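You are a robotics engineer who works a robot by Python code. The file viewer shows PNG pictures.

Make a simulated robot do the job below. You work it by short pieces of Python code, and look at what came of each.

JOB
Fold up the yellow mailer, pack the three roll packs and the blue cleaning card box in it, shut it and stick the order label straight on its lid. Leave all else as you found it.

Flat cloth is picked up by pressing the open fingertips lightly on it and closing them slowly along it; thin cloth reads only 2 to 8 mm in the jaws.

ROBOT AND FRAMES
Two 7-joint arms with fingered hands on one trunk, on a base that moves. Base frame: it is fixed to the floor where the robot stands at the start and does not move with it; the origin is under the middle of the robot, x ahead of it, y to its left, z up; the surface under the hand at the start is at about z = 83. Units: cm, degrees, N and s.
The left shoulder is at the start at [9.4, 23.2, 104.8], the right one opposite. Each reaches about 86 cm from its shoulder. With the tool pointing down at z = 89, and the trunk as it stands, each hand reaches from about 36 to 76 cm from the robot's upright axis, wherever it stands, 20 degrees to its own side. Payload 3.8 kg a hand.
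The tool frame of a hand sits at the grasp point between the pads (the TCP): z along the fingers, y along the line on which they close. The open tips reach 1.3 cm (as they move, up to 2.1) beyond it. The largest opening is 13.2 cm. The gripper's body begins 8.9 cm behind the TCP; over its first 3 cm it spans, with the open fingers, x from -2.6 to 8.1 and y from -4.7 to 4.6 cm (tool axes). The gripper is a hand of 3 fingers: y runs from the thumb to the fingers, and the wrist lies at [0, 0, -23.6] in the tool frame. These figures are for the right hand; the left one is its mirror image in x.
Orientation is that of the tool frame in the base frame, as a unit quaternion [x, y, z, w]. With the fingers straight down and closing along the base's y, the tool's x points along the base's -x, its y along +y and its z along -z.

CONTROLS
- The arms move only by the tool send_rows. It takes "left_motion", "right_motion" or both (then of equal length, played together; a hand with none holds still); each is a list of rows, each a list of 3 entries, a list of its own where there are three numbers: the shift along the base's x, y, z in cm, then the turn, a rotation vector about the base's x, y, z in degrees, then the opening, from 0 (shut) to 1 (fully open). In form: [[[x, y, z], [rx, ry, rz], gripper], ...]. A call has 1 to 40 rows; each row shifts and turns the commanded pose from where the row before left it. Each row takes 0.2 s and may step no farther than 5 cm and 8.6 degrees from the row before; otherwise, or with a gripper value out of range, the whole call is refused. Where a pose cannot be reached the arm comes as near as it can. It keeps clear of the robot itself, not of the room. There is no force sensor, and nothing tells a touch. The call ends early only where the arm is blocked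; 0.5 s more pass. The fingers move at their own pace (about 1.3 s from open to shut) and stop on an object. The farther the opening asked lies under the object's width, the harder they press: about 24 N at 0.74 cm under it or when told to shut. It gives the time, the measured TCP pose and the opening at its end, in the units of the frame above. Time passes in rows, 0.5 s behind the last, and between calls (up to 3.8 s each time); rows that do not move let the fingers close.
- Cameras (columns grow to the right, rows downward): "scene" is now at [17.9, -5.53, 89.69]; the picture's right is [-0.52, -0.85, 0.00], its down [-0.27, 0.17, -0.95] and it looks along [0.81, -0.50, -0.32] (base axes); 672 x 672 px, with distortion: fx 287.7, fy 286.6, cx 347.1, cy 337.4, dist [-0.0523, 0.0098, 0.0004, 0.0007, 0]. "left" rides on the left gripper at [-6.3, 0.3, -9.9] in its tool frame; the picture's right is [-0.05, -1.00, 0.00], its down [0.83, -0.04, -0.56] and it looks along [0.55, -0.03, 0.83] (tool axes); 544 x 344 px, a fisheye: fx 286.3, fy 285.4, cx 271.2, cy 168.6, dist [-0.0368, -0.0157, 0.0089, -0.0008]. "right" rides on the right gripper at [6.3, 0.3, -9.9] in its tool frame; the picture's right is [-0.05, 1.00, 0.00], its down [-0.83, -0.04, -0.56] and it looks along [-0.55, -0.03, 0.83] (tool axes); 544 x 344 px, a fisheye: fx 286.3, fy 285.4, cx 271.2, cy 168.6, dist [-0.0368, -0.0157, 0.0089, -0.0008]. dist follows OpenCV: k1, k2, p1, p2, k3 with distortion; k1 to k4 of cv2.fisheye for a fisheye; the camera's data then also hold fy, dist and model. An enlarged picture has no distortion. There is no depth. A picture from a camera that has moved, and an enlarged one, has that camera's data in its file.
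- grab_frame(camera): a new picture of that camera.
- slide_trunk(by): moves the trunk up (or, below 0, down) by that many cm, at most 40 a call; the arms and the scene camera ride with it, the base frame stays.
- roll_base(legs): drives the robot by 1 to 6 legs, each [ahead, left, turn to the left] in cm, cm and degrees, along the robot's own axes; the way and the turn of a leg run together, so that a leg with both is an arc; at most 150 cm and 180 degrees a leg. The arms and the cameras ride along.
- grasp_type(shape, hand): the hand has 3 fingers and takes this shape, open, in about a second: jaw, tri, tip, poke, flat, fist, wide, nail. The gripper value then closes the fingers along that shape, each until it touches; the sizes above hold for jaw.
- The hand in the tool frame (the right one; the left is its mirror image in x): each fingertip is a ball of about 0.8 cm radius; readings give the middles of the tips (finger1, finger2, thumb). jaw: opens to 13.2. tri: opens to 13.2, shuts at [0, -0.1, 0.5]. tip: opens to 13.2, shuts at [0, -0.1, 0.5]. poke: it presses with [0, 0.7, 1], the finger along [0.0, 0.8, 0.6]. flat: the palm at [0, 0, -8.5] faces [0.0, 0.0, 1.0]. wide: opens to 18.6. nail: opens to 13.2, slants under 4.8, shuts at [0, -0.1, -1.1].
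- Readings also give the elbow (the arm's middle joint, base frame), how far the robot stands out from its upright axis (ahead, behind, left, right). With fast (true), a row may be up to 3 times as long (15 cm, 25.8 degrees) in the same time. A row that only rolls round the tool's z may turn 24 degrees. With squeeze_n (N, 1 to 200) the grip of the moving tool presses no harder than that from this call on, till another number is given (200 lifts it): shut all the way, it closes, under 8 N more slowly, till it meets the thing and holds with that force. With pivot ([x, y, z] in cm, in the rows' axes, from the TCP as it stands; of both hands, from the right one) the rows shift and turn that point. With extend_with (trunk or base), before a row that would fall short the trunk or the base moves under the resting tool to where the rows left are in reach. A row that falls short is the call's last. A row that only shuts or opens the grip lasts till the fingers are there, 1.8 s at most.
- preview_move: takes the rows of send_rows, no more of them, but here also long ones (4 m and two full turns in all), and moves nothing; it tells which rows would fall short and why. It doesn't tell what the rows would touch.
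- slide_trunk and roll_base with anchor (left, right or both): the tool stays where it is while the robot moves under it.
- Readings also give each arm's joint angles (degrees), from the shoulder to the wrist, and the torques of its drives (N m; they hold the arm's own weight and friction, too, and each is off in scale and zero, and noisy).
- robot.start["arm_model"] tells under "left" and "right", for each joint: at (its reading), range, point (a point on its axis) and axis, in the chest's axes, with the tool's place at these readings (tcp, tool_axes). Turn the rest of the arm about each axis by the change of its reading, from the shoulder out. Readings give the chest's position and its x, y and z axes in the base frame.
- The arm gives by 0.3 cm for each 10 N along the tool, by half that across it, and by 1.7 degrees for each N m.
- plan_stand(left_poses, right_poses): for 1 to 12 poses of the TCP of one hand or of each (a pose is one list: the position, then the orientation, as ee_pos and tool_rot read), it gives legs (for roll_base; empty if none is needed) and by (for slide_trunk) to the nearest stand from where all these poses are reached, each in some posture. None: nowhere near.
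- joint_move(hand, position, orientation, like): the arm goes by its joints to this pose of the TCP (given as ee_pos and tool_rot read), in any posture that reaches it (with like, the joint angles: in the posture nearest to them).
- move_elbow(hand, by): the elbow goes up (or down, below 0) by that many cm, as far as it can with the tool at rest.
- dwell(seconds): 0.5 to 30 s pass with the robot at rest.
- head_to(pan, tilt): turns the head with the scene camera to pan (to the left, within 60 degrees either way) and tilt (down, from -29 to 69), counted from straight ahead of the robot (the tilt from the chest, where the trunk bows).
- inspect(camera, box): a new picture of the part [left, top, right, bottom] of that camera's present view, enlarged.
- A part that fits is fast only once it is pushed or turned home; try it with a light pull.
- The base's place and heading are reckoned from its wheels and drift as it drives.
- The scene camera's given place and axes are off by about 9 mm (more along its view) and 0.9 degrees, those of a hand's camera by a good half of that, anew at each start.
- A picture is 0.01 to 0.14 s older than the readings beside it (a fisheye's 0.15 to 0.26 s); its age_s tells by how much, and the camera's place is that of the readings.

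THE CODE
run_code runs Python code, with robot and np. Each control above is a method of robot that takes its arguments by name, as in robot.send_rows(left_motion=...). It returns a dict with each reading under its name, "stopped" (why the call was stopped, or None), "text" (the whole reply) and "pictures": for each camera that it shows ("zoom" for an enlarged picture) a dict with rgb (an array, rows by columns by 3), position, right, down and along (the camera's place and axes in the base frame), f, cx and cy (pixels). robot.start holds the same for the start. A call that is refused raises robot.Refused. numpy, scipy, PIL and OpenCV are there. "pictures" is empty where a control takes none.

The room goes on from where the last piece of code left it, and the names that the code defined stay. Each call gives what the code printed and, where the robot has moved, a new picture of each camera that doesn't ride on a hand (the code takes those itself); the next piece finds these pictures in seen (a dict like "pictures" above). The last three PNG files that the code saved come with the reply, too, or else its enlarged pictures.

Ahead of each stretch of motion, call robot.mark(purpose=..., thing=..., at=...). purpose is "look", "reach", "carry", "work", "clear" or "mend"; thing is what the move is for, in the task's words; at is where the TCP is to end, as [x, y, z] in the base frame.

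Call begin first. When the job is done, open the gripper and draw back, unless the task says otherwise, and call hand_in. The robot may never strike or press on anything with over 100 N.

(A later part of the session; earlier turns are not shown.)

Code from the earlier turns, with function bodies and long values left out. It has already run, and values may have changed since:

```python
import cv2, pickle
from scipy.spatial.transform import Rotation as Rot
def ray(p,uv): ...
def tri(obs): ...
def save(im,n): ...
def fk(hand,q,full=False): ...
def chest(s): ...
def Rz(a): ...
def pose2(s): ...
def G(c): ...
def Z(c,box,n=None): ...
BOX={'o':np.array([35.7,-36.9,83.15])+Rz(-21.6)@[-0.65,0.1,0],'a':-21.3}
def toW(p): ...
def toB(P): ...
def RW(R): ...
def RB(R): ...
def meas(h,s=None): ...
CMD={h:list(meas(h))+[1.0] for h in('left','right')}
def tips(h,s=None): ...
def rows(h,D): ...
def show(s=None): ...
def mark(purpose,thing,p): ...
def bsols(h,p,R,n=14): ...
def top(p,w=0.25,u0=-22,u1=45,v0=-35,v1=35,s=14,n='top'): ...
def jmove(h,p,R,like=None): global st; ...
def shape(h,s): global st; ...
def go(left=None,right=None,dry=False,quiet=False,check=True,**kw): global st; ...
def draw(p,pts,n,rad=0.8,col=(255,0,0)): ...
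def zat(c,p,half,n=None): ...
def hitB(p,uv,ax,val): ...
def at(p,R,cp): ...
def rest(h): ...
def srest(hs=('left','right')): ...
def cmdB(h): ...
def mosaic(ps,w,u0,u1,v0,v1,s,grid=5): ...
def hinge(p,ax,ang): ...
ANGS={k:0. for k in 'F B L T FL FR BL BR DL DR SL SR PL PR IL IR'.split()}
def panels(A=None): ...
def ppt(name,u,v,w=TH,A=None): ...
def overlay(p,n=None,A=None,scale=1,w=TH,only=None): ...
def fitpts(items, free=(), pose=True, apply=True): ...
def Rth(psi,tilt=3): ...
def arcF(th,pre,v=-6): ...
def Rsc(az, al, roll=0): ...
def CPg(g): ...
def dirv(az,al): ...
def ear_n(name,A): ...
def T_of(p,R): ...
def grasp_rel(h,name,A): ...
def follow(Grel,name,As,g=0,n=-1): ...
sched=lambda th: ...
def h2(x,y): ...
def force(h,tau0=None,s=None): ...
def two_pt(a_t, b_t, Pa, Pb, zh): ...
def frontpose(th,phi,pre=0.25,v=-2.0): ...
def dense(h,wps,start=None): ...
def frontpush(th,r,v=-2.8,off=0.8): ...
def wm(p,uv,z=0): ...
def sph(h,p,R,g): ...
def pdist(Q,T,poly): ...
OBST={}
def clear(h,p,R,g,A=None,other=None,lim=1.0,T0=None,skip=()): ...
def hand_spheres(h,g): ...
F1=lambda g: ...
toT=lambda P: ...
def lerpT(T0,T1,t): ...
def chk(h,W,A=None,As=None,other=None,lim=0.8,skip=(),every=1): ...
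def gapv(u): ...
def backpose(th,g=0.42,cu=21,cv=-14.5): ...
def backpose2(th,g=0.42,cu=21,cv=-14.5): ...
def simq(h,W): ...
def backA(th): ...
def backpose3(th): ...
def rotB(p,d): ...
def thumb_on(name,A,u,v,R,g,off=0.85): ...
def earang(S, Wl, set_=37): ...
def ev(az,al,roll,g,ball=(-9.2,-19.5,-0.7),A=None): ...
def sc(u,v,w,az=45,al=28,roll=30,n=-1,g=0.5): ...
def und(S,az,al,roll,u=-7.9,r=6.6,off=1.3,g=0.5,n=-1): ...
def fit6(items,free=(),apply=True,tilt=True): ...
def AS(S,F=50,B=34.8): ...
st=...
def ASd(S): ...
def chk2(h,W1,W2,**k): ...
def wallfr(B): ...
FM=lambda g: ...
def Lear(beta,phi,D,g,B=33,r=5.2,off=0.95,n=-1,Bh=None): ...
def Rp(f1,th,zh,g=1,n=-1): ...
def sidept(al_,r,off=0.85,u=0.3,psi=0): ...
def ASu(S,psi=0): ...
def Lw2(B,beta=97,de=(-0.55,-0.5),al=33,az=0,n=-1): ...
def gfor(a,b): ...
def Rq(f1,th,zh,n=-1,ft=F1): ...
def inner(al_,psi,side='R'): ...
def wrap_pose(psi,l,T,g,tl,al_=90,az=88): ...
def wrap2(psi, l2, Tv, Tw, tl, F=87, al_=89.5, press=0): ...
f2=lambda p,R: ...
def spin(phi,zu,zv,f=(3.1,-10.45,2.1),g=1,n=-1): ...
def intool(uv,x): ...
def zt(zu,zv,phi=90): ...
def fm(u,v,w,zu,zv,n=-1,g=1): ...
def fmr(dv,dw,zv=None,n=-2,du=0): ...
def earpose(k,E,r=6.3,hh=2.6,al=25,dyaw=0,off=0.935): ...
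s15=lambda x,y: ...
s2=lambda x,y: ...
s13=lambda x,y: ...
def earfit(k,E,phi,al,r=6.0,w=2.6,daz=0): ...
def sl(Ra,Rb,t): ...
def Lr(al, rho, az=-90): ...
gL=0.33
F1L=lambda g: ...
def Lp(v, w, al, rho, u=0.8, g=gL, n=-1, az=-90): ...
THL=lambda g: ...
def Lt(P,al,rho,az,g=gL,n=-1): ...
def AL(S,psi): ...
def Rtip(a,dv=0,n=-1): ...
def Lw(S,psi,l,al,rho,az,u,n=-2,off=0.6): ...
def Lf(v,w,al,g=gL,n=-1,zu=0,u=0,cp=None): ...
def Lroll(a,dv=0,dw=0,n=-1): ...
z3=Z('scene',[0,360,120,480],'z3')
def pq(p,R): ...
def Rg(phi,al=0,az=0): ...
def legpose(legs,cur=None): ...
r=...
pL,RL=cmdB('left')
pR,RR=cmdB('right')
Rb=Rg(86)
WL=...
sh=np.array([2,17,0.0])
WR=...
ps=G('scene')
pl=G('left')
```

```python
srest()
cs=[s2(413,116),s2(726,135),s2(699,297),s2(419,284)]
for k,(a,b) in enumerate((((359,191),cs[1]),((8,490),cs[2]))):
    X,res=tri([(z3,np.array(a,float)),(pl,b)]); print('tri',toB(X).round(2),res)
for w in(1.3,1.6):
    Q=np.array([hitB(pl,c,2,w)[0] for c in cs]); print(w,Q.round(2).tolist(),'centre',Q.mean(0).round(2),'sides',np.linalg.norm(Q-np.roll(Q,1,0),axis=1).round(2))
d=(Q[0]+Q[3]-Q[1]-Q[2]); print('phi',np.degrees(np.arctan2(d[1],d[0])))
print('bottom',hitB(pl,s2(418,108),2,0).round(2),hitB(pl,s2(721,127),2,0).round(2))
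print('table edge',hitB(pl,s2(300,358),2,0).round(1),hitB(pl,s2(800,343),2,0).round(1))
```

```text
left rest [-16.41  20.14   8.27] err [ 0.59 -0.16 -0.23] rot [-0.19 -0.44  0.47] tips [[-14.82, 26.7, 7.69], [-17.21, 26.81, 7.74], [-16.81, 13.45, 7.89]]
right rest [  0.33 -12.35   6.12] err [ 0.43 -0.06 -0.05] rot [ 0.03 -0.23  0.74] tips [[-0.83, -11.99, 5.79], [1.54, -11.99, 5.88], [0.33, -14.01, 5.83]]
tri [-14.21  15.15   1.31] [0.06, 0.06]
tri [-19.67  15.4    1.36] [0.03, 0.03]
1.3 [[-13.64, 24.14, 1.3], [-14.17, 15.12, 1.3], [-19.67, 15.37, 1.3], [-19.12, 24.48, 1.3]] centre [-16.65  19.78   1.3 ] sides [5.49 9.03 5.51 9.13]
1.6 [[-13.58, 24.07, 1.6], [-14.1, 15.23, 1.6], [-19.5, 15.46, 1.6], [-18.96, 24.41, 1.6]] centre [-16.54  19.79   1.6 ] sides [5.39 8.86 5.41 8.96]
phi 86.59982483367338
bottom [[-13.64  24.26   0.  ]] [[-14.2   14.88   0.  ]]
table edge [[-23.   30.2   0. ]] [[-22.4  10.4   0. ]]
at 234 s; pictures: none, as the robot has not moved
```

```python
def errB(h):
    P,R=rest(h); return RB(np.eye(3))@(P-CMD[h][0])
eL=errB('left'); Rb=Rg(86.2)
pg=np.array([-16.65,19.8,1.5])-eL
pR,RR=cmdB('right')
mark('reach','blue cleaning card box',pg)
go(left=[(pg+[0,0,2.5],Rb,0.78,-3),(pg,Rb,0.78,-3)],right=[(None,None,0.25,-2),(pR+[0,0,5],None,0.28,-2),((-4,-22,15),None,0.3,-3)])
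pl=G('left'); save(cv2.resize(pl['rgb'],None,fx=2,fy=2,interpolation=cv2.INTER_CUBIC),'l')
```

```text
left tcp [-16.78  19.87   2.22] err [ 0.46 -0.09  0.49] rot err [-1.98 -0.63  0.23] w 10.52 
  tips [[-15.21, 25.63, 1.5], [-17.61, 25.91, 1.48], [-17.13, 13.46, 2.02]] 
  q [94.0, 85.0, -111.6, 127.2, -97.4, 54.2, -38.7] elbow [-33.42  39.25  42.89] 
  tau [6.43, 0.63, 2.09, 2.16, -0.35, 0.23, -0.13]
right tcp [ -3.89 -21.89  15.13] err [0.11 0.11 0.13] rot err [-0.03 -0.19  0.67] w 3.96 
  tips [[-5.2, -19.25, 14.58], [-2.8, -19.02, 14.78], [-3.83, -24.75, 14.75]] 
  q [85.5, 53.8, -64.3, 111.7, 88.8, -93.5, -10.7] elbow [-12.59 -50.91  36.74] 
  tau [13.18, 4.68, 5.69, -0.28, -0.04, 0.08, -0.17]
at 237 s; pictures: scene, l.png
```

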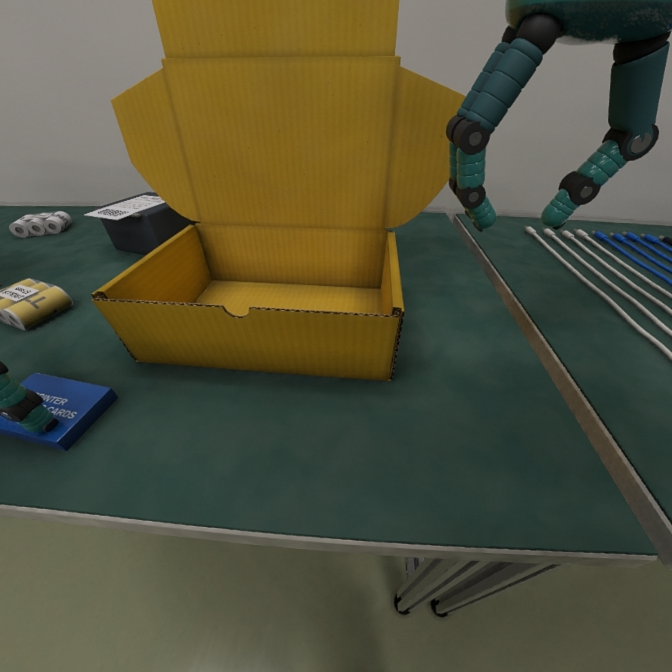

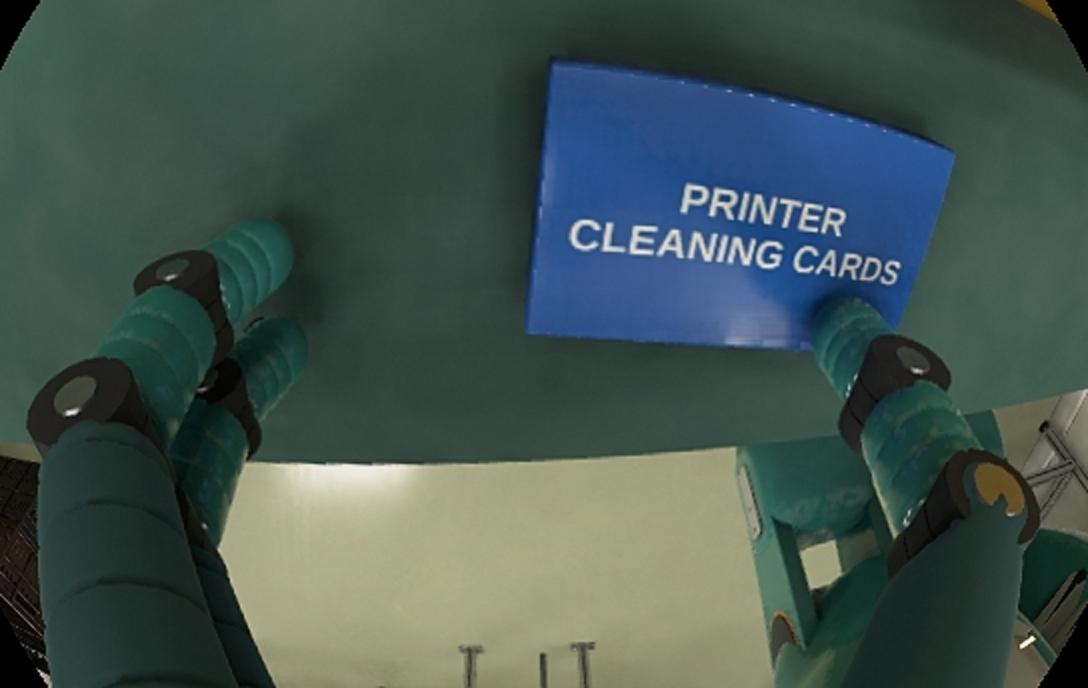

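```python
print(st['text'][:900]); srest()
pl=G('left'); ps=G('scene')
cs=[s2(551,61),s2(955,154),s2(527,334)]
Q=np.array([hitB(pl,c,2,1.33)[0] for c in cs]); print(Q.round(2))
z3=Z('scene',[0,340,140,480],'z3'); overlay(ps,'s',scale=1.5)
```

```text
t: 236.8
left_ee_pos: [33.79, -3.24, 85.37]
left_tool_rot: [0.258, 0.966, -0.018, 0.002]
left_grip_width: 10.52
left_shape: jaw
left_fingertips: [[-1.2, 5.87, 0.54], [1.21, 6.0, 0.52], [-0.04, -6.41, 0.42]]
left_joint angles: [94.0, 85.0, -111.6, 127.2, -97.4, 54.2, -38.7]
left_joint torques: [6.43, 0.63, 2.09, 2.16, -0.35, 0.23, -0.13]
left_elbow: [27.48, 21.51, 126.04]
right_ee_pos: [26.81, -46.38, 98.28]
right_tool_rot: [0.213, 0.977, -0.006, 0.026]
right_grip_width: 3.96
right_shape: jaw
right_fingertips: [[1.25, 2.68, 0.48], [-1.16, 2.84, 0.41], [0.04, -2.86, 0.38]]
right_joint angles: [85.5, 53.8, -64.3, 111.7, 88.8, -93.5, -10.7]
right_joint torques: [13.18, 4.68, 5.69, -0.28, -0.04, 0.08, -0.17]
right_elbow: [6.14, -68.53, 119.89]
left joints allow a turn about the tool's z of: [130.0, -210.0]
right joints allow a turn about the tool's z of: [180.0, -160.0]
trunk travel left (dow
left rest [-16.81  20.04   2.29] err [0.42 0.08 0.57] rot [-1.93 -0.73  0.32] tips [[-15.25, 25.8, 1.58], [-17.65, 26.08, 1.56], [-17.16, 13.63, 2.09]]
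right rest [ -3.82 -21.93  15.17] err [0.18 0.07 0.17] rot [-0.04 -0.29  0.64] tips [[-5.12, -19.29, 14.62], [-2.72, -19.06, 14.82], [-3.75, -24.79, 14.79]]
[[-11.99  20.19   1.33]
 [-12.96  11.1    1.33]
 [-17.53  20.7    1.33]]
at 237 s; pictures: z3.png, s.png
```

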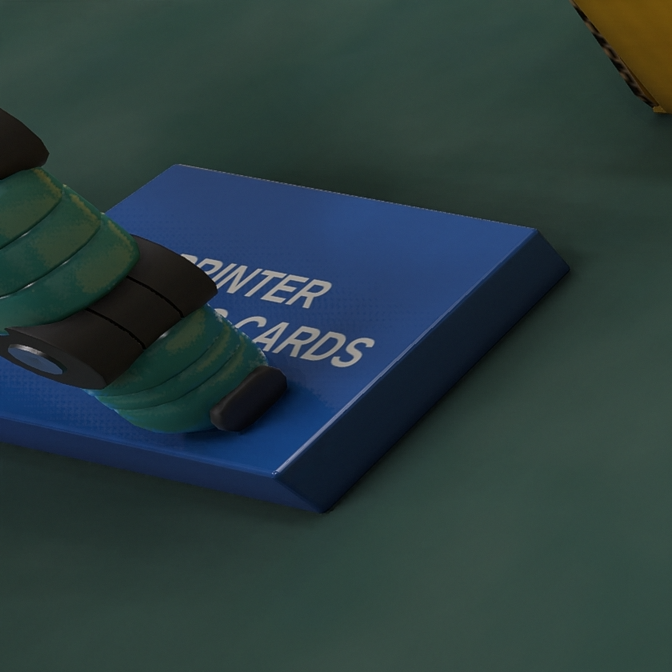

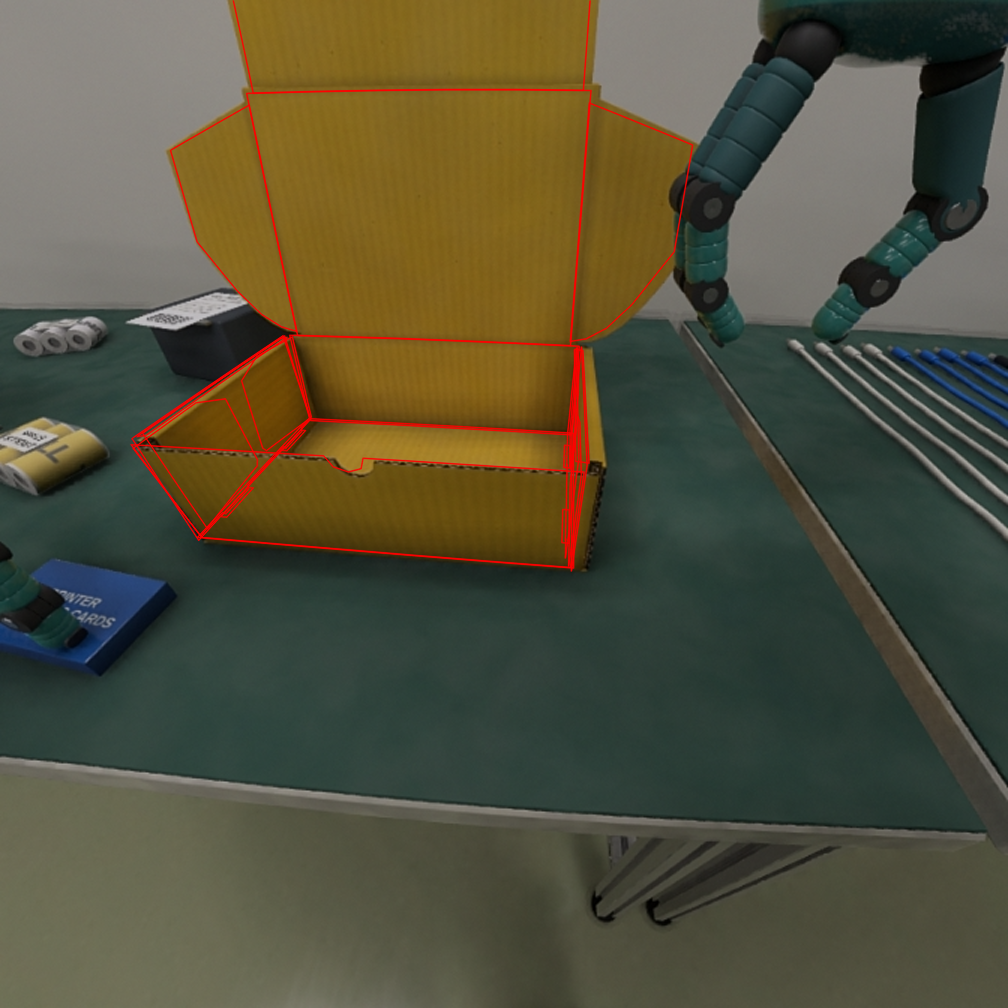

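```python
print(st['text'][880:])
cb=(Q[1]+Q[2])/2; d=Q[0]-Q[1]; phi=np.degrees(np.arctan2(d[1],d[0])); print(cb,phi)
pL,RL=cmdB('left'); Rb=Rg(phi-0.4)
pg=np.array([cb[0],cb[1],1.5])-np.array([0.5,-0.1,-0.22])
mark('mend','blue cleaning card box',pg+[0,0,2])
go(left=[(pL+[0,0,2.0],None,0.78,-2),(pg+[0,0,2.0],Rb,0.78,-3)])
pl=G('left'); save(cv2.resize(pl['rgb'],None,fx=2,fy=2,interpolation=cv2.INTER_CUBIC),'l')
```

```text
unk travel left (down, up): [-47.8, 0.3]
robot x, y, heading: [-7.85, -19.84, -20.8]
stands out: [45.5, 28.0, 59.1, 46.6]
chest position: [-9.44, -19.33, 118.13]
chest axes: [[0.9257, -0.352, -0.1383], [0.3554, 0.9347, 0.0001], [0.1292, -0.0493, 0.9904]]
head pan, tilt: [-0.1, 39.9]
[-15.24  15.9    1.33] 83.96115690469136
left tcp [-15.32  16.01   3.65] err [ 0.42  0.02 -0.07] rot err [-0.03 -0.47  0.15] w 10.28 
  tips [[-13.48, 21.72, 3.12], [-15.86, 22.11, 3.12], [-15.97, 10.08, 3.25]] 
  q [97.7, 78.0, -110.0, 127.7, -96.5, 58.1, -33.4] elbow [-29.62  36.86  43.35] 
  tau [11.42, 2.97, 4.86, 1.59, -0.24, -0.12, -0.09]
right tcp [ -3.96 -21.99  15.08] err [0.04 0.01 0.08] rot err [-0.03 -0.19  0.67] w 3.96 
  tips [[-5.26, -19.35, 14.53], [-2.86, -19.12, 14.73], [-3.89, -24.85, 14.7]] 
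  q [85.6, 53.9, -64.3, 111.8, 88.8, -93.5, -10.6] elbow [-12.59 -50.91  36.74] 
  tau [12.95, 5.24, 6.36, -0.06, -0.03, 0.05, -0.21]
at 238 s; pictures: scene, l.png
```

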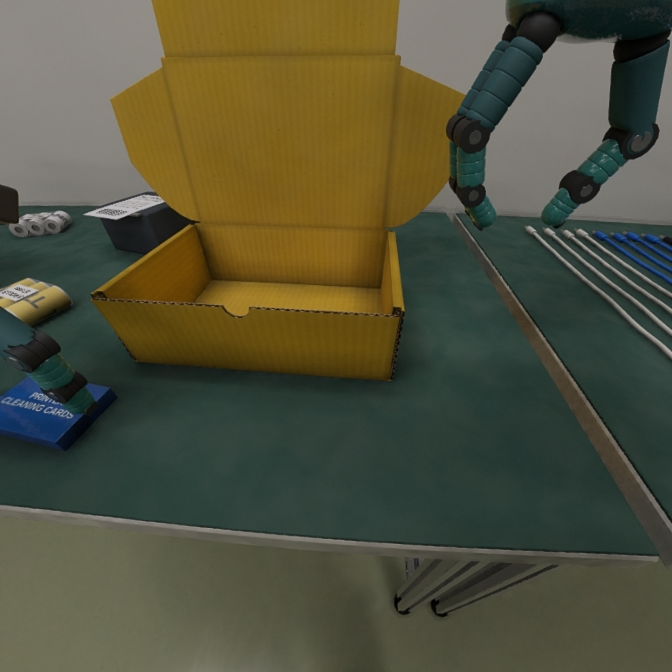

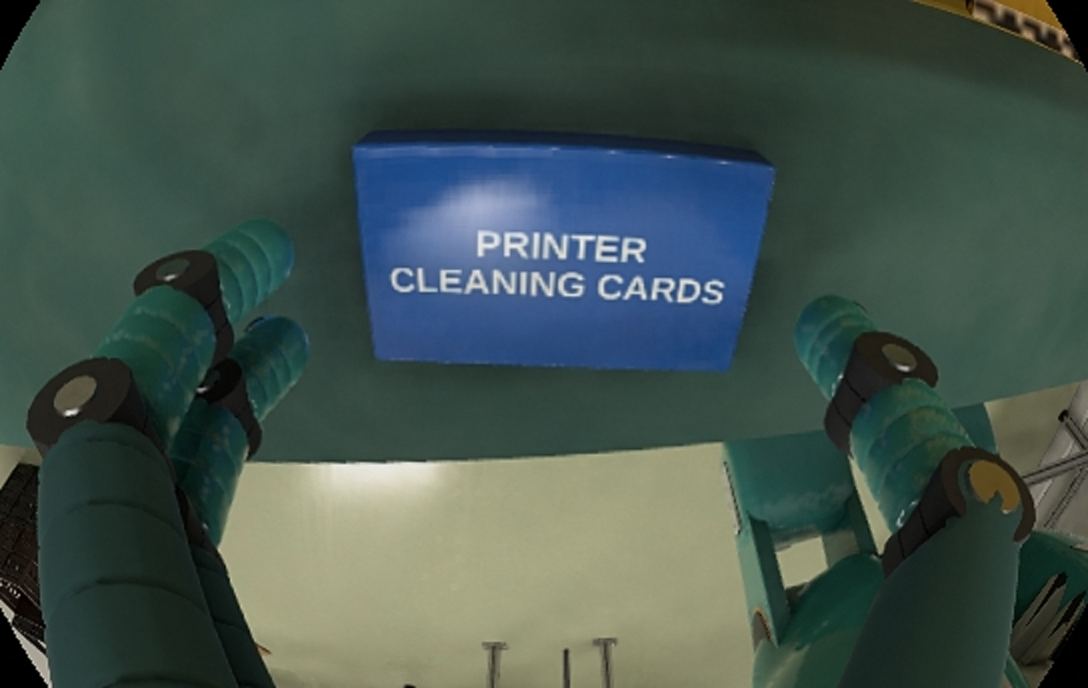

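```python
Q=np.array([hitB(pl,c,2,1.33)[0] for c in (s2(353,148),s2(775,168),s2(730,371),s2(375,359))]); print(Q.mean(0))
mark('reach','blue cleaning card box',pg)
go(left=[(pg+[0,0,-0.1],Rb,0.78,-4)],quiet=True)
print(np.round(toB(tips('left')),2))
if abs(toB(meas('left')[0])[2]-1.55)<0.3:
    go(left=[(None,None,0.5,-1)])
pl=G('left'); save(cv2.resize(pl['rgb'],None,fx=2,fy=2,interpolation=cv2.INTER_CUBIC),'l')
```

```text
[-15.41  16.01   1.33]
[[-13.6   21.66   0.92]
 [-15.98  22.06   0.92]
 [-16.11  10.03   1.07]]
left tcp [-15.43  15.94   1.49] err [ 0.32 -0.06 -0.13] rot err [-0.28 -0.4   0.01] w 8.16 
  tips [[-13.67, 20.65, 0.87], [-16.08, 20.92, 0.91], [-16.04, 10.84, 1.09]] 
  q [94.8, 76.2, -110.5, 126.4, -99.5, 56.2, -32.1] elbow [-29.    37.13  42.06] 
  tau [11.47, 2.35, 4.57, 1.73, -0.37, 0.1, -0.03]
right tcp [ -3.82 -21.86  15.05] err [0.18 0.14 0.05] rot err [-0.03 -0.19  0.67] w 3.96 
  tips [[-5.12, -19.21, 14.5], [-2.73, -18.98, 14.7], [-3.75, -24.72, 14.67]] 
  q [85.5, 53.9, -64.3, 111.8, 88.8, -93.5, -10.7] elbow [-12.66 -50.76  36.67] 
  tau [13.13, 4.62, 5.93, 0.1, -0.05, 0.01, -0.16]
at 241 s; pictures: scene, l.png
```

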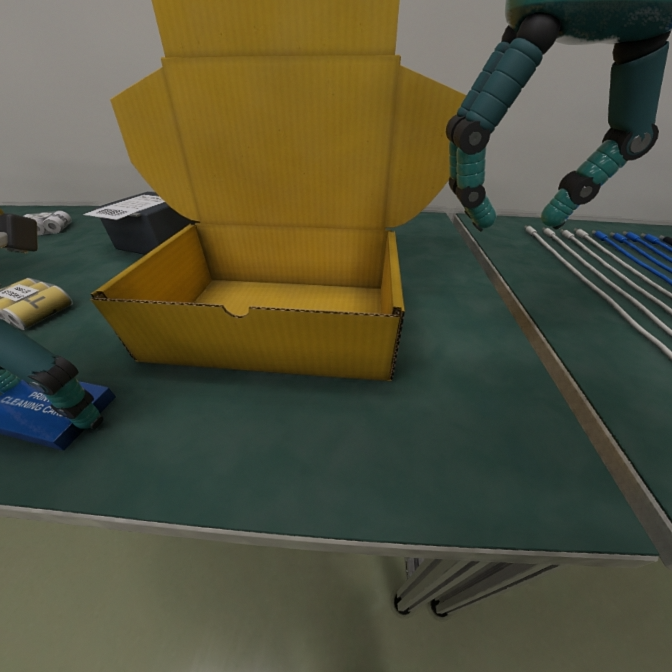

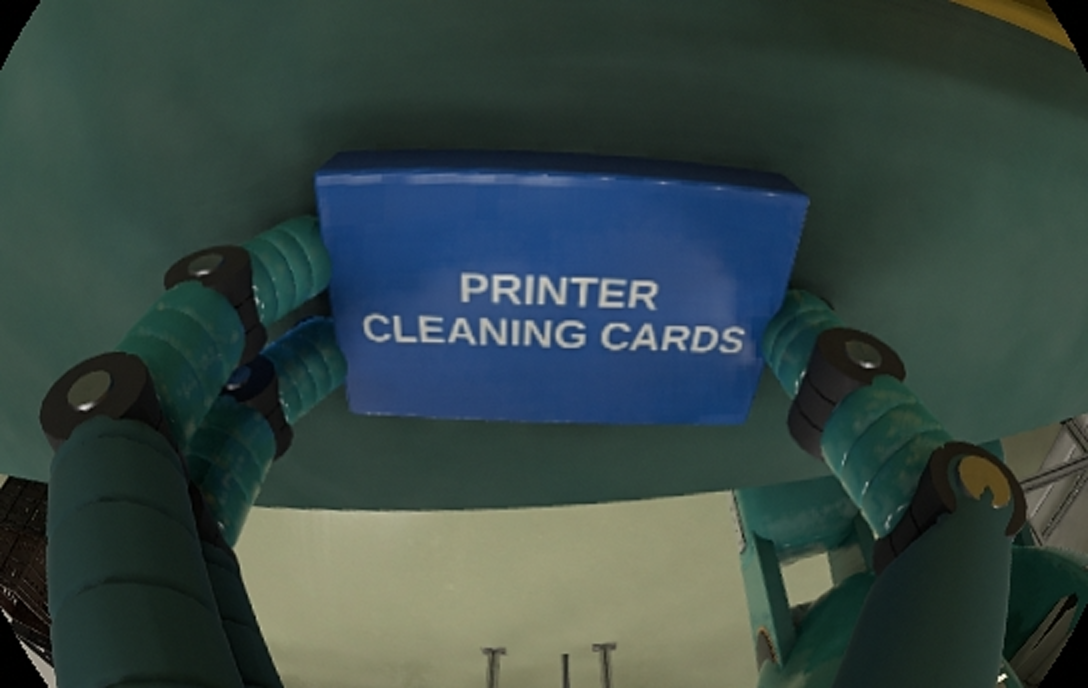

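```python
ps=G('scene'); z1=zat('scene',(-8,-13,4),60); z2=zat('scene',(-8,13,4),60)
save(np.hstack([z1['rgb'],z2['rgb']]),'z1')
z3=zat('scene',(8,-12,5),60); z4=zat('scene',(8,12,5),60); save(np.hstack([z3['rgb'],z4['rgb']]),'z2')
```

```text
at 241 s; pictures: z1.png, z2.png
```

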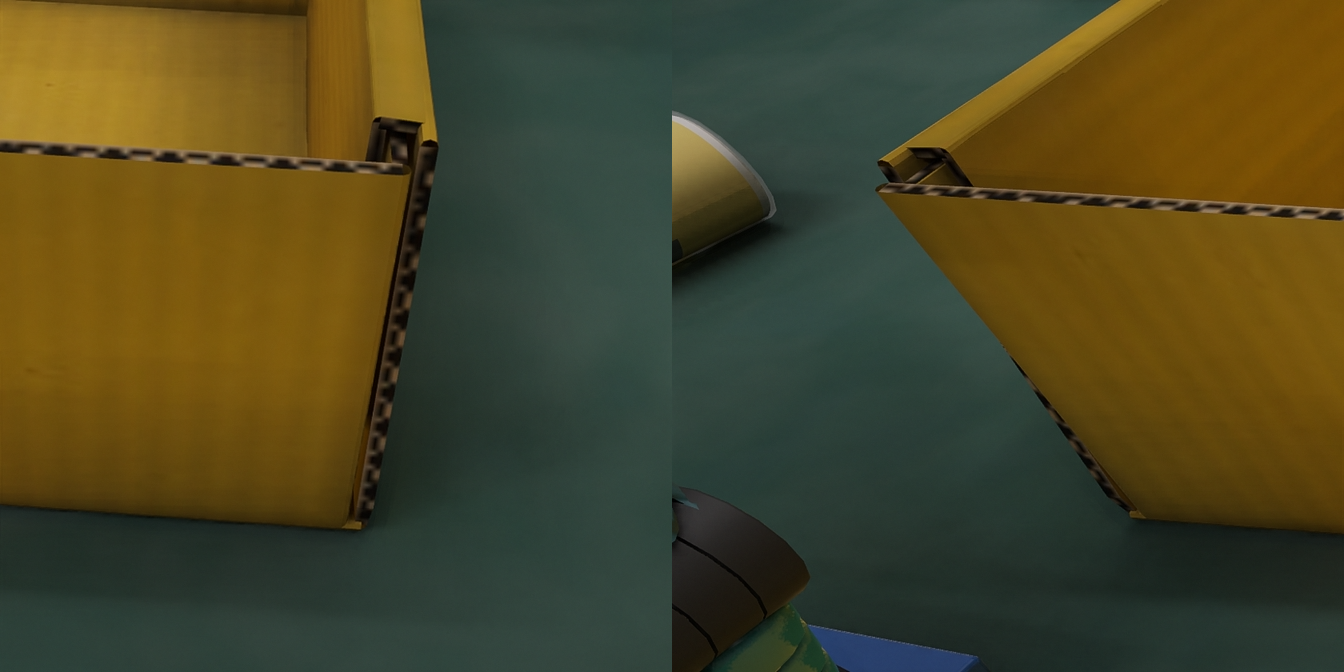

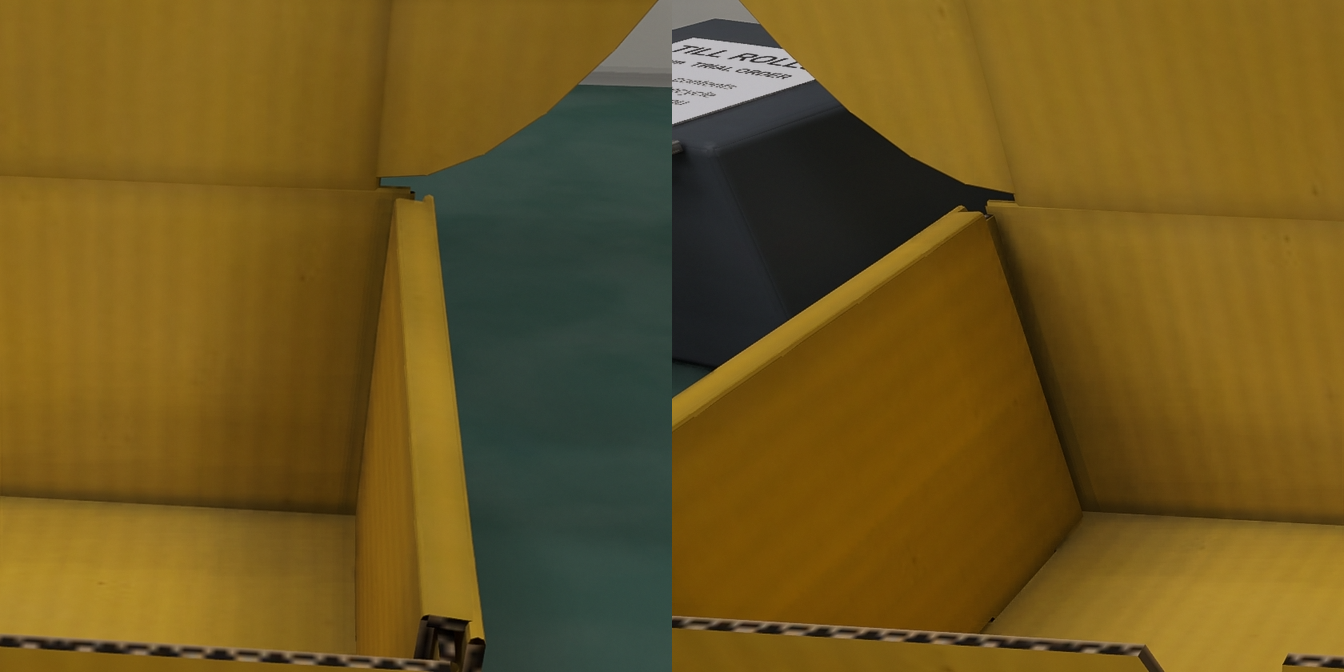

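```python
A_=np.array
items=[(z1,A_([362,528.]),'base',-8.5,-13.05,0.03),(z2,A_([458,517.]),'base',-8.5,13.05,0.03),(z1,A_([437,146.]),'SR',-8.57,-21.25,0),(z2,A_([206,163.]),'SL',-8.57,21.25,0),
(z3,A_([434,198.]),'SR',8.57,-21.25,0),(z4,A_([284,208.]),'SL',8.57,21.25,0),(z1,A_([409,173.]),'F',-16.5,-12.85,0),(z2,A_([205,191.]),'F',-16.5,12.85,0),(z3,A_([412,190.]),'B',16.5,-12.85),(z4,A_([316,205.]),'B',16.5,12.85),(z3,A_([356,515.]),'base',8.2,-12.1),(z4,A_([411,512.]),'base',8.2,12.1)]
ANGS.update(SL=90,SR=90,PL=87,IL=93,PR=87,IR=93)
fit6(items,free=['F','B','SL','SR'],tilt=False)
pL,RL=cmdB('left'); Rp_=Rg(89.5)
pp=np.array([-2.9,-4.3,1.62+0.27+0.05])
W=[(pL+[0,0,3],None,0.5,-2),(pL+[1.5,-2,8.5],sl(RL,Rp_,0.2),0.5,-2),((-9,7,11.6),sl(RL,Rp_,0.6),0.5,-3),((-4,-2,11.6),Rp_,0.5,-3),(pp+[0,0.3,7.5],Rp_,0.5,-2),(pp+[0,0,1.5],Rp_,0.5,-3)]
def chkg(h,W,g,**k): chk(h,[(w[0],w[1],g,*w[3:]) for w in W],**k)
s_=CMD['left'][2]; CMD['left'][2]=0.66; chkg('left',W+[(pp,Rp_,0,-2)],0.66,lim=1.0,other=(*cmdB('right'),0.3),skip=('blue',)); CMD['left'][2]=s_
go(left=W+[(pp,Rp_,0.5,-2)],dry=True)
```

```text
d pose [-0.17 -0.69  0.53] lift,roll,pitch [-0. -0. -0.] {'F': 86.1, 'B': 82.4, 'SL': 89.9, 'SR': 89.3} 
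 res [0.1  0.11 0.1  0.06 0.08 0.09 0.06 0.05 0.03 0.04 0.18 0.19]
left 14 [-2.9 -4.3  3.4] {'PR': ('thm', 0.96), 'IR': ('thm', 0.84)}
left 15 [-2.9 -4.3  2.7] {'IR': ('thm', 0.83)}
left 16 [-2.9 -4.3  1.9] {'table': ('f1tip', 0.64), 'base': ('f1tip', 0.37), 'IR': ('thm', 0.82)}
17 rows; every row is in reach
at 241 s; pictures: scene
```

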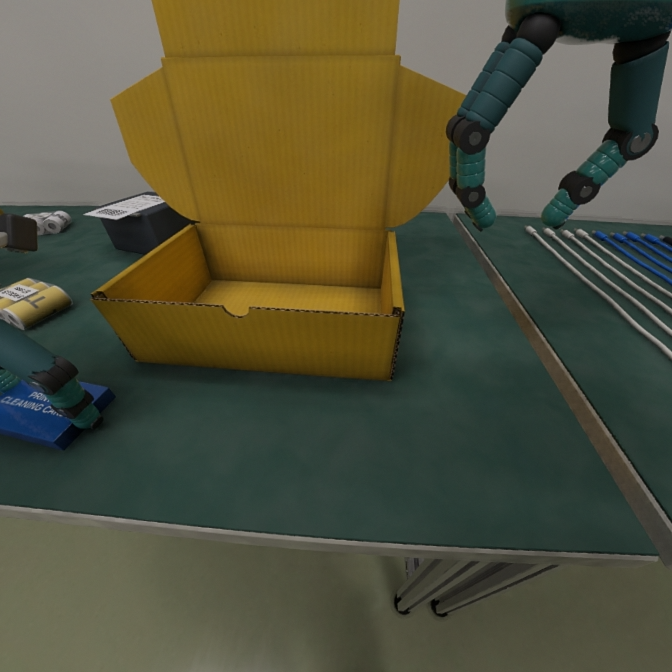

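```python
mark('carry','blue cleaning card box',pp)
go(left=W)
pl=G('left'); overlay(pl,'l',scale=2)
```

```text
left tcp [-2.49 -4.39  3.32] err [ 0.41 -0.09 -0.12] rot err [ 0.    0.   -0.18] w 8.11 
  tips [[-1.23, 0.48, 2.71], [-3.65, 0.5, 2.77], [-2.6, -9.52, 2.9]] 
  q [101.8, 35.7, -101.6, 92.2, -81.7, 63.0, -21.8] elbow [-15.09  19.51  40.1 ] 
  tau [17.29, 4.43, 5.88, 0.42, -0.34, -0.08, -0.1]
right tcp [ -3.83 -21.12  15.07] err [0.19 0.15 0.07] rot err [-0.03 -0.19  0.67] w 3.96 
  tips [[-5.11, -18.47, 14.52], [-2.71, -18.26, 14.72], [-3.79, -23.98, 14.69]] 
  q [85.6, 53.9, -64.3, 111.8, 88.8, -93.6, -10.6] elbow [-12.95 -49.95  36.67] 
  tau [13.03, 4.42, 6.17, -0.39, -0.05, 0.04, -0.23]
at 244 s; pictures: scene, l.png
```

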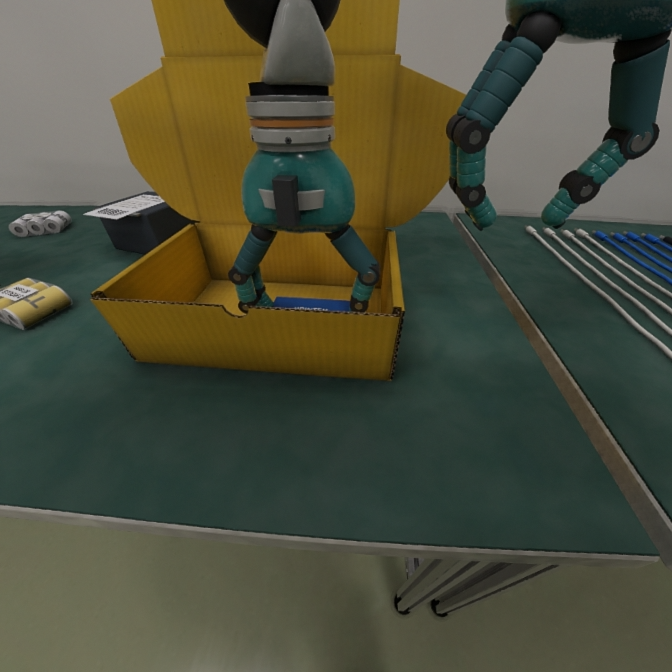

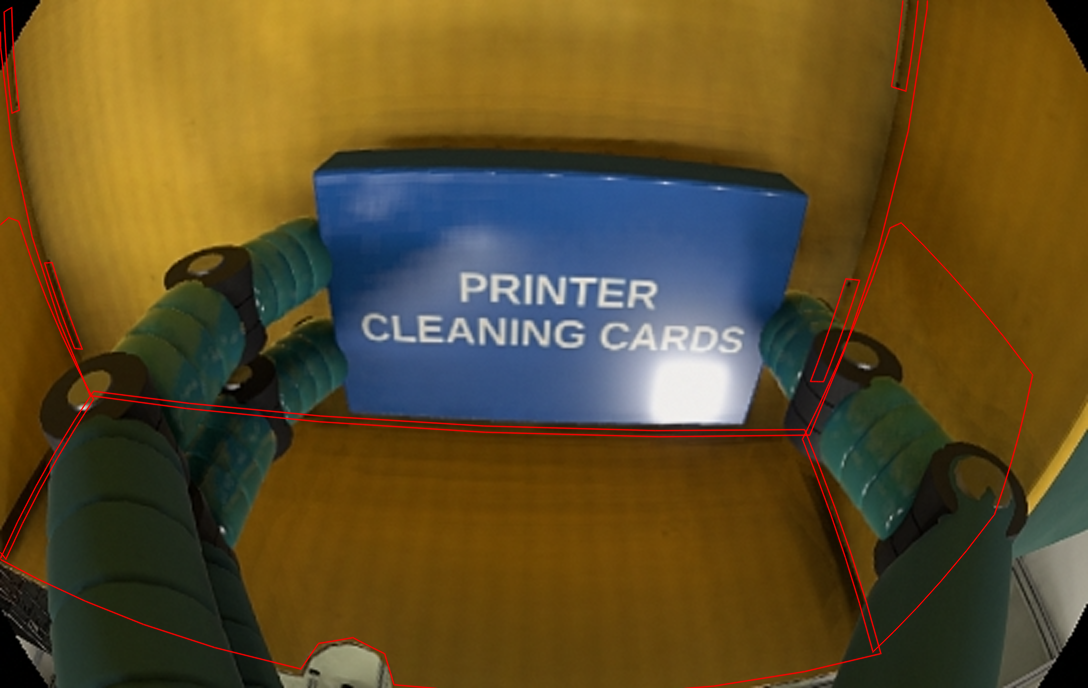

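```python
go(left=[(pp+[0,0,-0.05],Rp_,0.5,-2),(None,None,0.72,-1)],quiet=True)
mark('look','roll packs',pp)
st=robot.head_to(pan=35,tilt=36)
ps=G('scene'); save(cv2.resize(ps['rgb'],None,fx=1.5,fy=1.5,interpolation=cv2.INTER_CUBIC),'s')
pl=G('left'); overlay(pl,'l',scale=2)
z1=zat('scene',(-1.3,33.4,1.5),50,'z1'); show()
```

```text
left tcp [-2.26 -4.26  1.74] err [ 0.64  0.04 -0.15] rot err [ 0.03 -0.11 -0.18] w 9.48 
  tips [[-1.01, 1.24, 1.12], [-3.37, 1.23, 1.19], [-2.29, -9.93, 1.35]] 
  q [100.3, 34.9, -102.3, 91.0, -82.9, 61.9, -22.0] elbow [-14.65  19.26  38.77] 
  tau [17.33, 4.26, 5.71, 0.62, -0.21, -0.01, -0.03]
right tcp [ -3.84 -21.13  15.05] err [0.18 0.14 0.05] rot err [-0.03 -0.19  0.67] w 3.96 
  tips [[-5.12, -18.47, 14.5], [-2.72, -18.26, 14.7], [-3.8, -23.99, 14.67]] 
  q [85.6, 53.9, -64.3, 111.8, 88.8, -93.5, -10.6] elbow [-12.95 -49.95  36.67] 
  tau [13.18, 4.77, 6.04, 0.0, -0.06, 0.02, -0.12]
at 247 s; pictures: scene, s.png, l.png, z1.png
```

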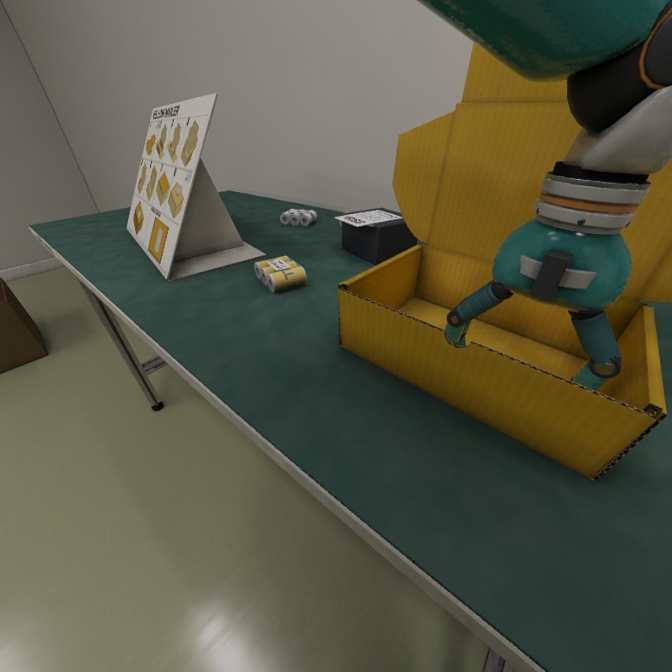

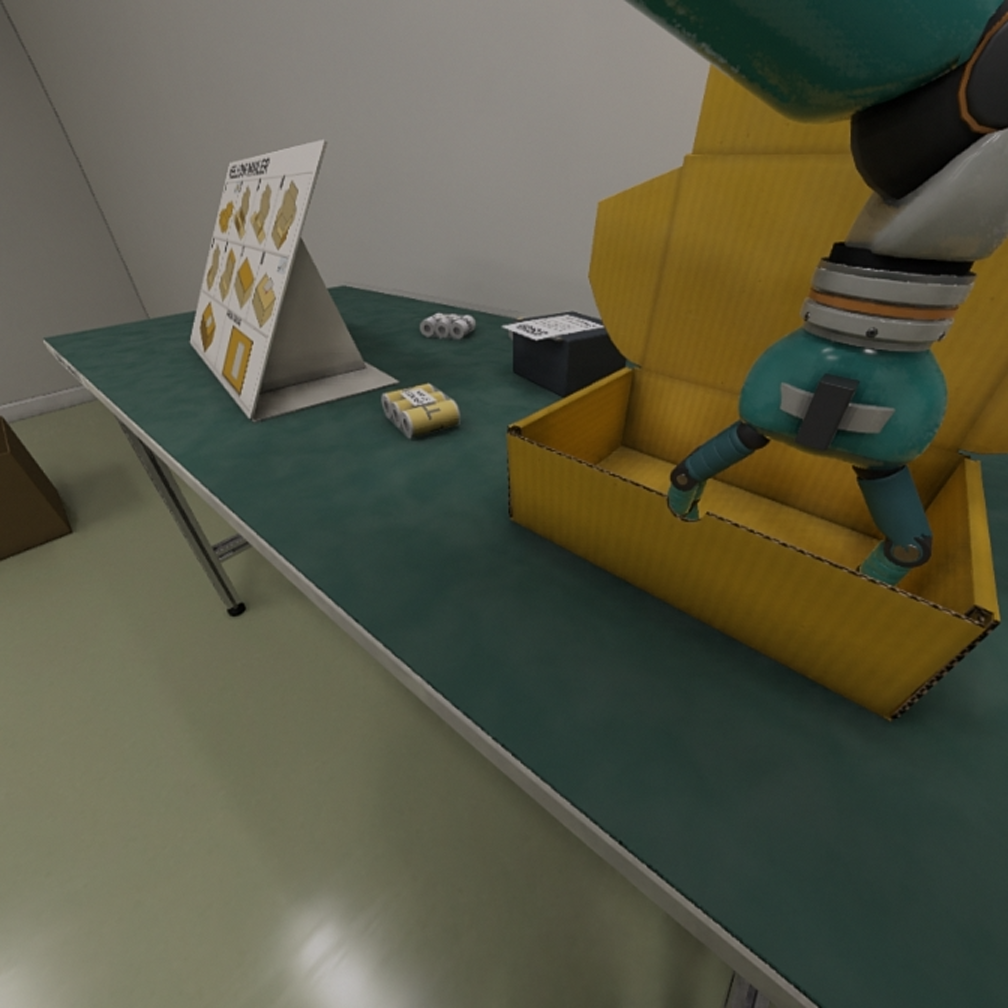

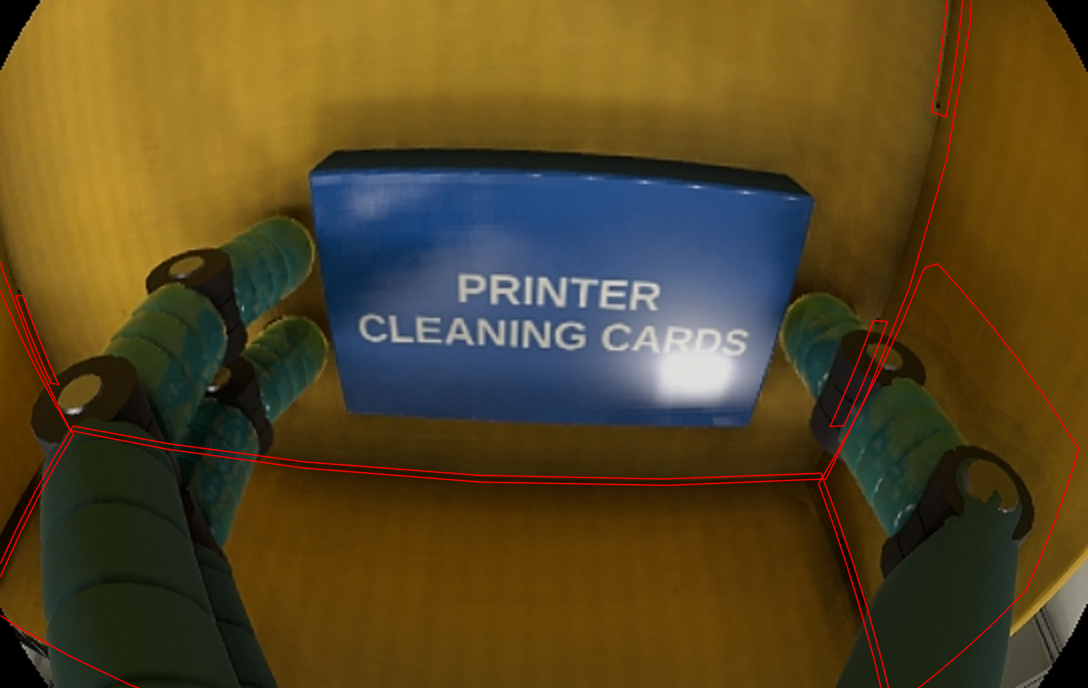

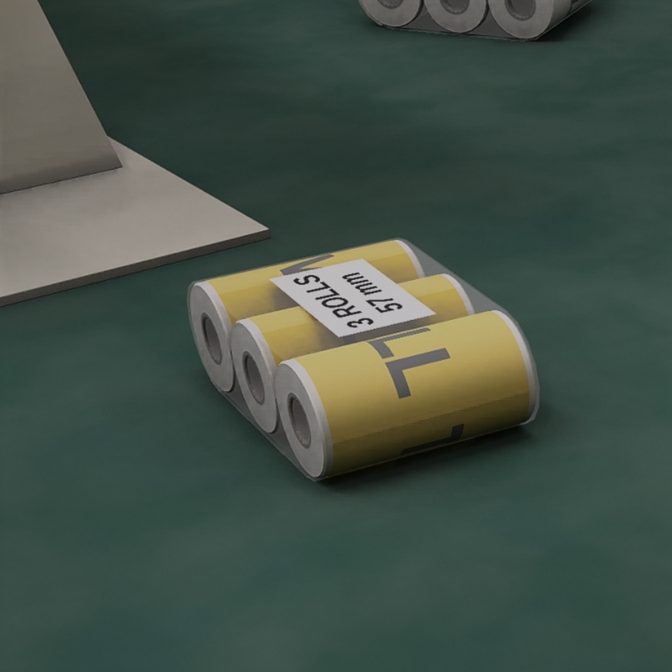

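```python
a=hitB(ps,s15(254,420),2,0)[0]; b=hitB(ps,s15(398,383),2,0)[0]; c=hitB(ps,s15(191,344),2,0)[0]; print('foot',a.round(1),b.round(1),c.round(1))
def hitplane(p,uv,P0,n):
    o,D=ray(p,uv); o=toB(o); D=RB(np.eye(3))@D[0]; return o+D*((np.array(P0)-o)@n)/(D@n)
n_=np.cross(b-a,[0,0,1]); n_/=np.linalg.norm(n_)
tr=hitplane(ps,s15(325,141),a,n_); tl=hitplane(ps,s15(228,163),c,n_); print('top',tr.round(1),tl.round(1))
for w in(1.4,1.55):
    C=np.array([hitB(z1,A_(x,float),2,w)[0] for x in((301,420),(254,379),(212,338))]); print(w,C.round(2).tolist(),np.linalg.norm(np.diff(C,axis=0),axis=1))
print('roll top edge',hitB(z1,A_([290,359.]),2,2.9).round(2),hitB(z1,A_([500,310.]),2,2.9).round(2))
print('pack2',[hitB(ps,s15(*x),2,1.45)[0].round(1).tolist() for x in((427,327),(443,328),(459,328))])
z2=Z('scene',[120,170,200,280],'z2'); z3=Z('scene',[265,190,415,270],'z3')
print('cam',toB(ps['position']).round(1))
```

```text
foot [-13.7  48.2   0. ] [ 4.7 44.9  0. ] [-7.2 90.   0. ]
top [ 0.7 45.6 26.4] [ 7.2 87.4 26.5]
1.4 [[-4.57, 30.92, 1.4], [-3.87, 33.67, 1.4], [-3.03, 36.55, 1.4]] [2.84 3.  ]
1.55 [[-4.75, 30.66, 1.55], [-4.06, 33.39, 1.55], [-3.22, 36.25, 1.55]] [2.82 2.98]
roll top edge [[-4.49 31.1   2.9 ]] [[ 0.84 29.54  2.9 ]]
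pack2 [[23.7, 61.0, 1.4], [25.1, 58.2, 1.4], [27.0, 56.0, 1.4]]
cam [-29.3  -4.9  21.7]
at 247 s; pictures: z2.png, z3.png
```

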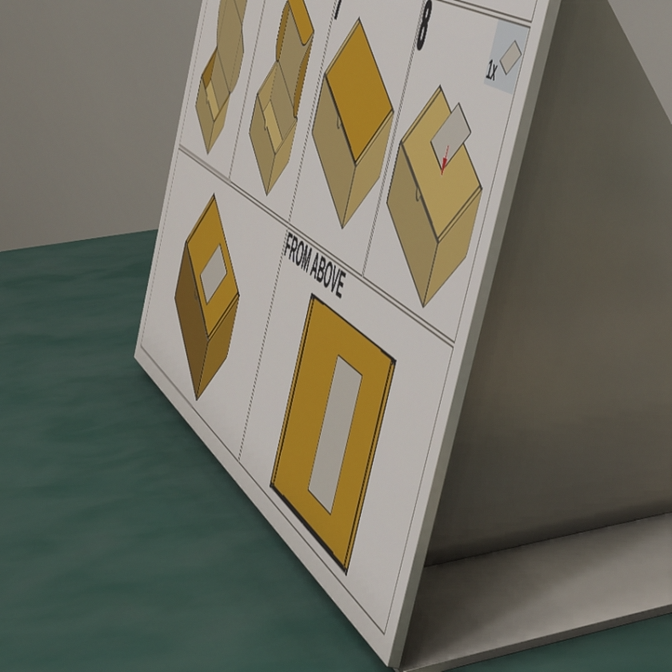

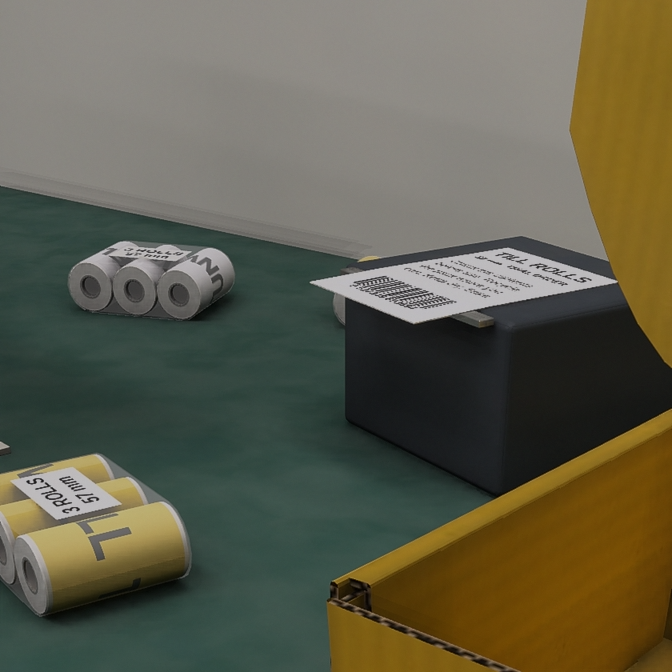

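```python
STAND=toW(np.array([a,c,tl,tr,b]))   # foot front right, foot front left, top left, top right, foot back right
OBST.pop('blue',None)
OBST['pack1']=(toW((-1.13,32.85,1.45)),BOX['a']-15.3,np.array([2.85,4.35,1.45]))
def standpts():
    a,c,tl,tr,b=STAND; P=[]
    for s in np.linspace(0,1,22):
        lo=a+(c-a)*s; hi=tr+(tl-tr)*s; bk=b+(c-a)*s
        P+=list(np.linspace(lo,hi,16))+list(np.linspace(lo+(hi-lo)*0.65,bk,10))+list(np.linspace(lo,bk,8))
    return np.array(P)
SP=standpts()
```

```text
at 247 s; pictures: none, as the robot has not moved
```

```python
def segd(P,a,b):
    d=b-a; t=np.clip((P-a)@d/(d@d),0,1); return np.linalg.norm(P-(a+t[:,None]*d),axis=1).min()
def lidpts(A=None):
    P=[]
    for k in('L','T','DL','DR','B','F','SL','SR'):
        T,poly=panels(A)[k]; q=np.array(poly,float); c_=q.mean(0)
        for i in range(len(q)):
            for t in np.linspace(0,1,6,endpoint=False):
                e=q[i]+(q[(i+1)%len(q)]-q[i])*t
                for s in(1,0.5): P.append((T@np.r_[c_+(e-c_)*s,0,1])[:3])
    return toW(np.array(P))
def armclear(h,q,c,C,pts):
    P,A,J=fk(h,q,True); sh,el,wr=[c+C@J[i][0] for i in(1,3,5)]
    S,_=hand_spheres(h,0.75); Sw=c+(P+S[:,:3]@A.T)@C.T
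    return min(segd(pts,sh,el)-6,segd(pts,el,wr)-5.5),(np.linalg.norm(pts[:,None]-Sw[None],axis=2)-S[:,3]).min()
pL,RL=cmdB('left'); R1_=Rg(74.7); e_=np.array([0.45,-0.1,-0.15])
g1=np.array([-1.13,32.85,1.7])-e_
W=[(pL+[0,0,3],None,0.72,-2),(pL+[0,1.5,9.3],None,0.72,-2),((-2.6,8,12.5),sl(RL,R1_,0.3),0.76,-3),((-2,24,12),sl(RL,R1_,0.8),0.8,-4),(g1+[0,-1,7],R1_,0.8,-2),(g1+[0,0,4],R1_,0.8,-2)]
chk('left',W,lim=0.8)
c_,C_=chest(st)
for q,el,e in simq('left',W+[(g1,R1_,0.8,-1)])[-6:]: print(q.round(0),el.round(0),np.round(armclear('left',q,c_,C_,SP),1))
print(toB(c_+C_@fk('left',q,True)[2][1][0]),toB(c_+C_@fk('right',q,True)[2][1][0]))
go(left=W,dry=True)
```

```text
left 0 [-2.9 -4.3  3.4] {'IR': ('thm', 0.76)}
[ 101.   75. -100.   96.  -76.   71.  -70.] [-28.  37.  44.] [17.8 14.9]
[  98.   77. -101.   92.  -75.   70.  -78.] [-29.  38.  44.] [13.9 10.8]
[  95.   78. -101.   87.  -75.   69.  -87.] [-29.  38.  43.] [9.6 6.8]
[  93.   77. -102.   86.  -75.   67.  -88.] [-29.  38.  42.] [8.6 6.1]
[  92.   77. -102.   84.  -75.   65.  -88.] [-29.  38.  41.] [7.7 5.6]
[  88.   74. -103.   82.  -76.   61.  -89.] [-28.  38.  39.] [7.4 5.6]
[-46.08  11.35  36.1 ] [-41.95 -35.88  36.11]
15 rows; every row is in reach
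at 247 s; pictures: scene
```

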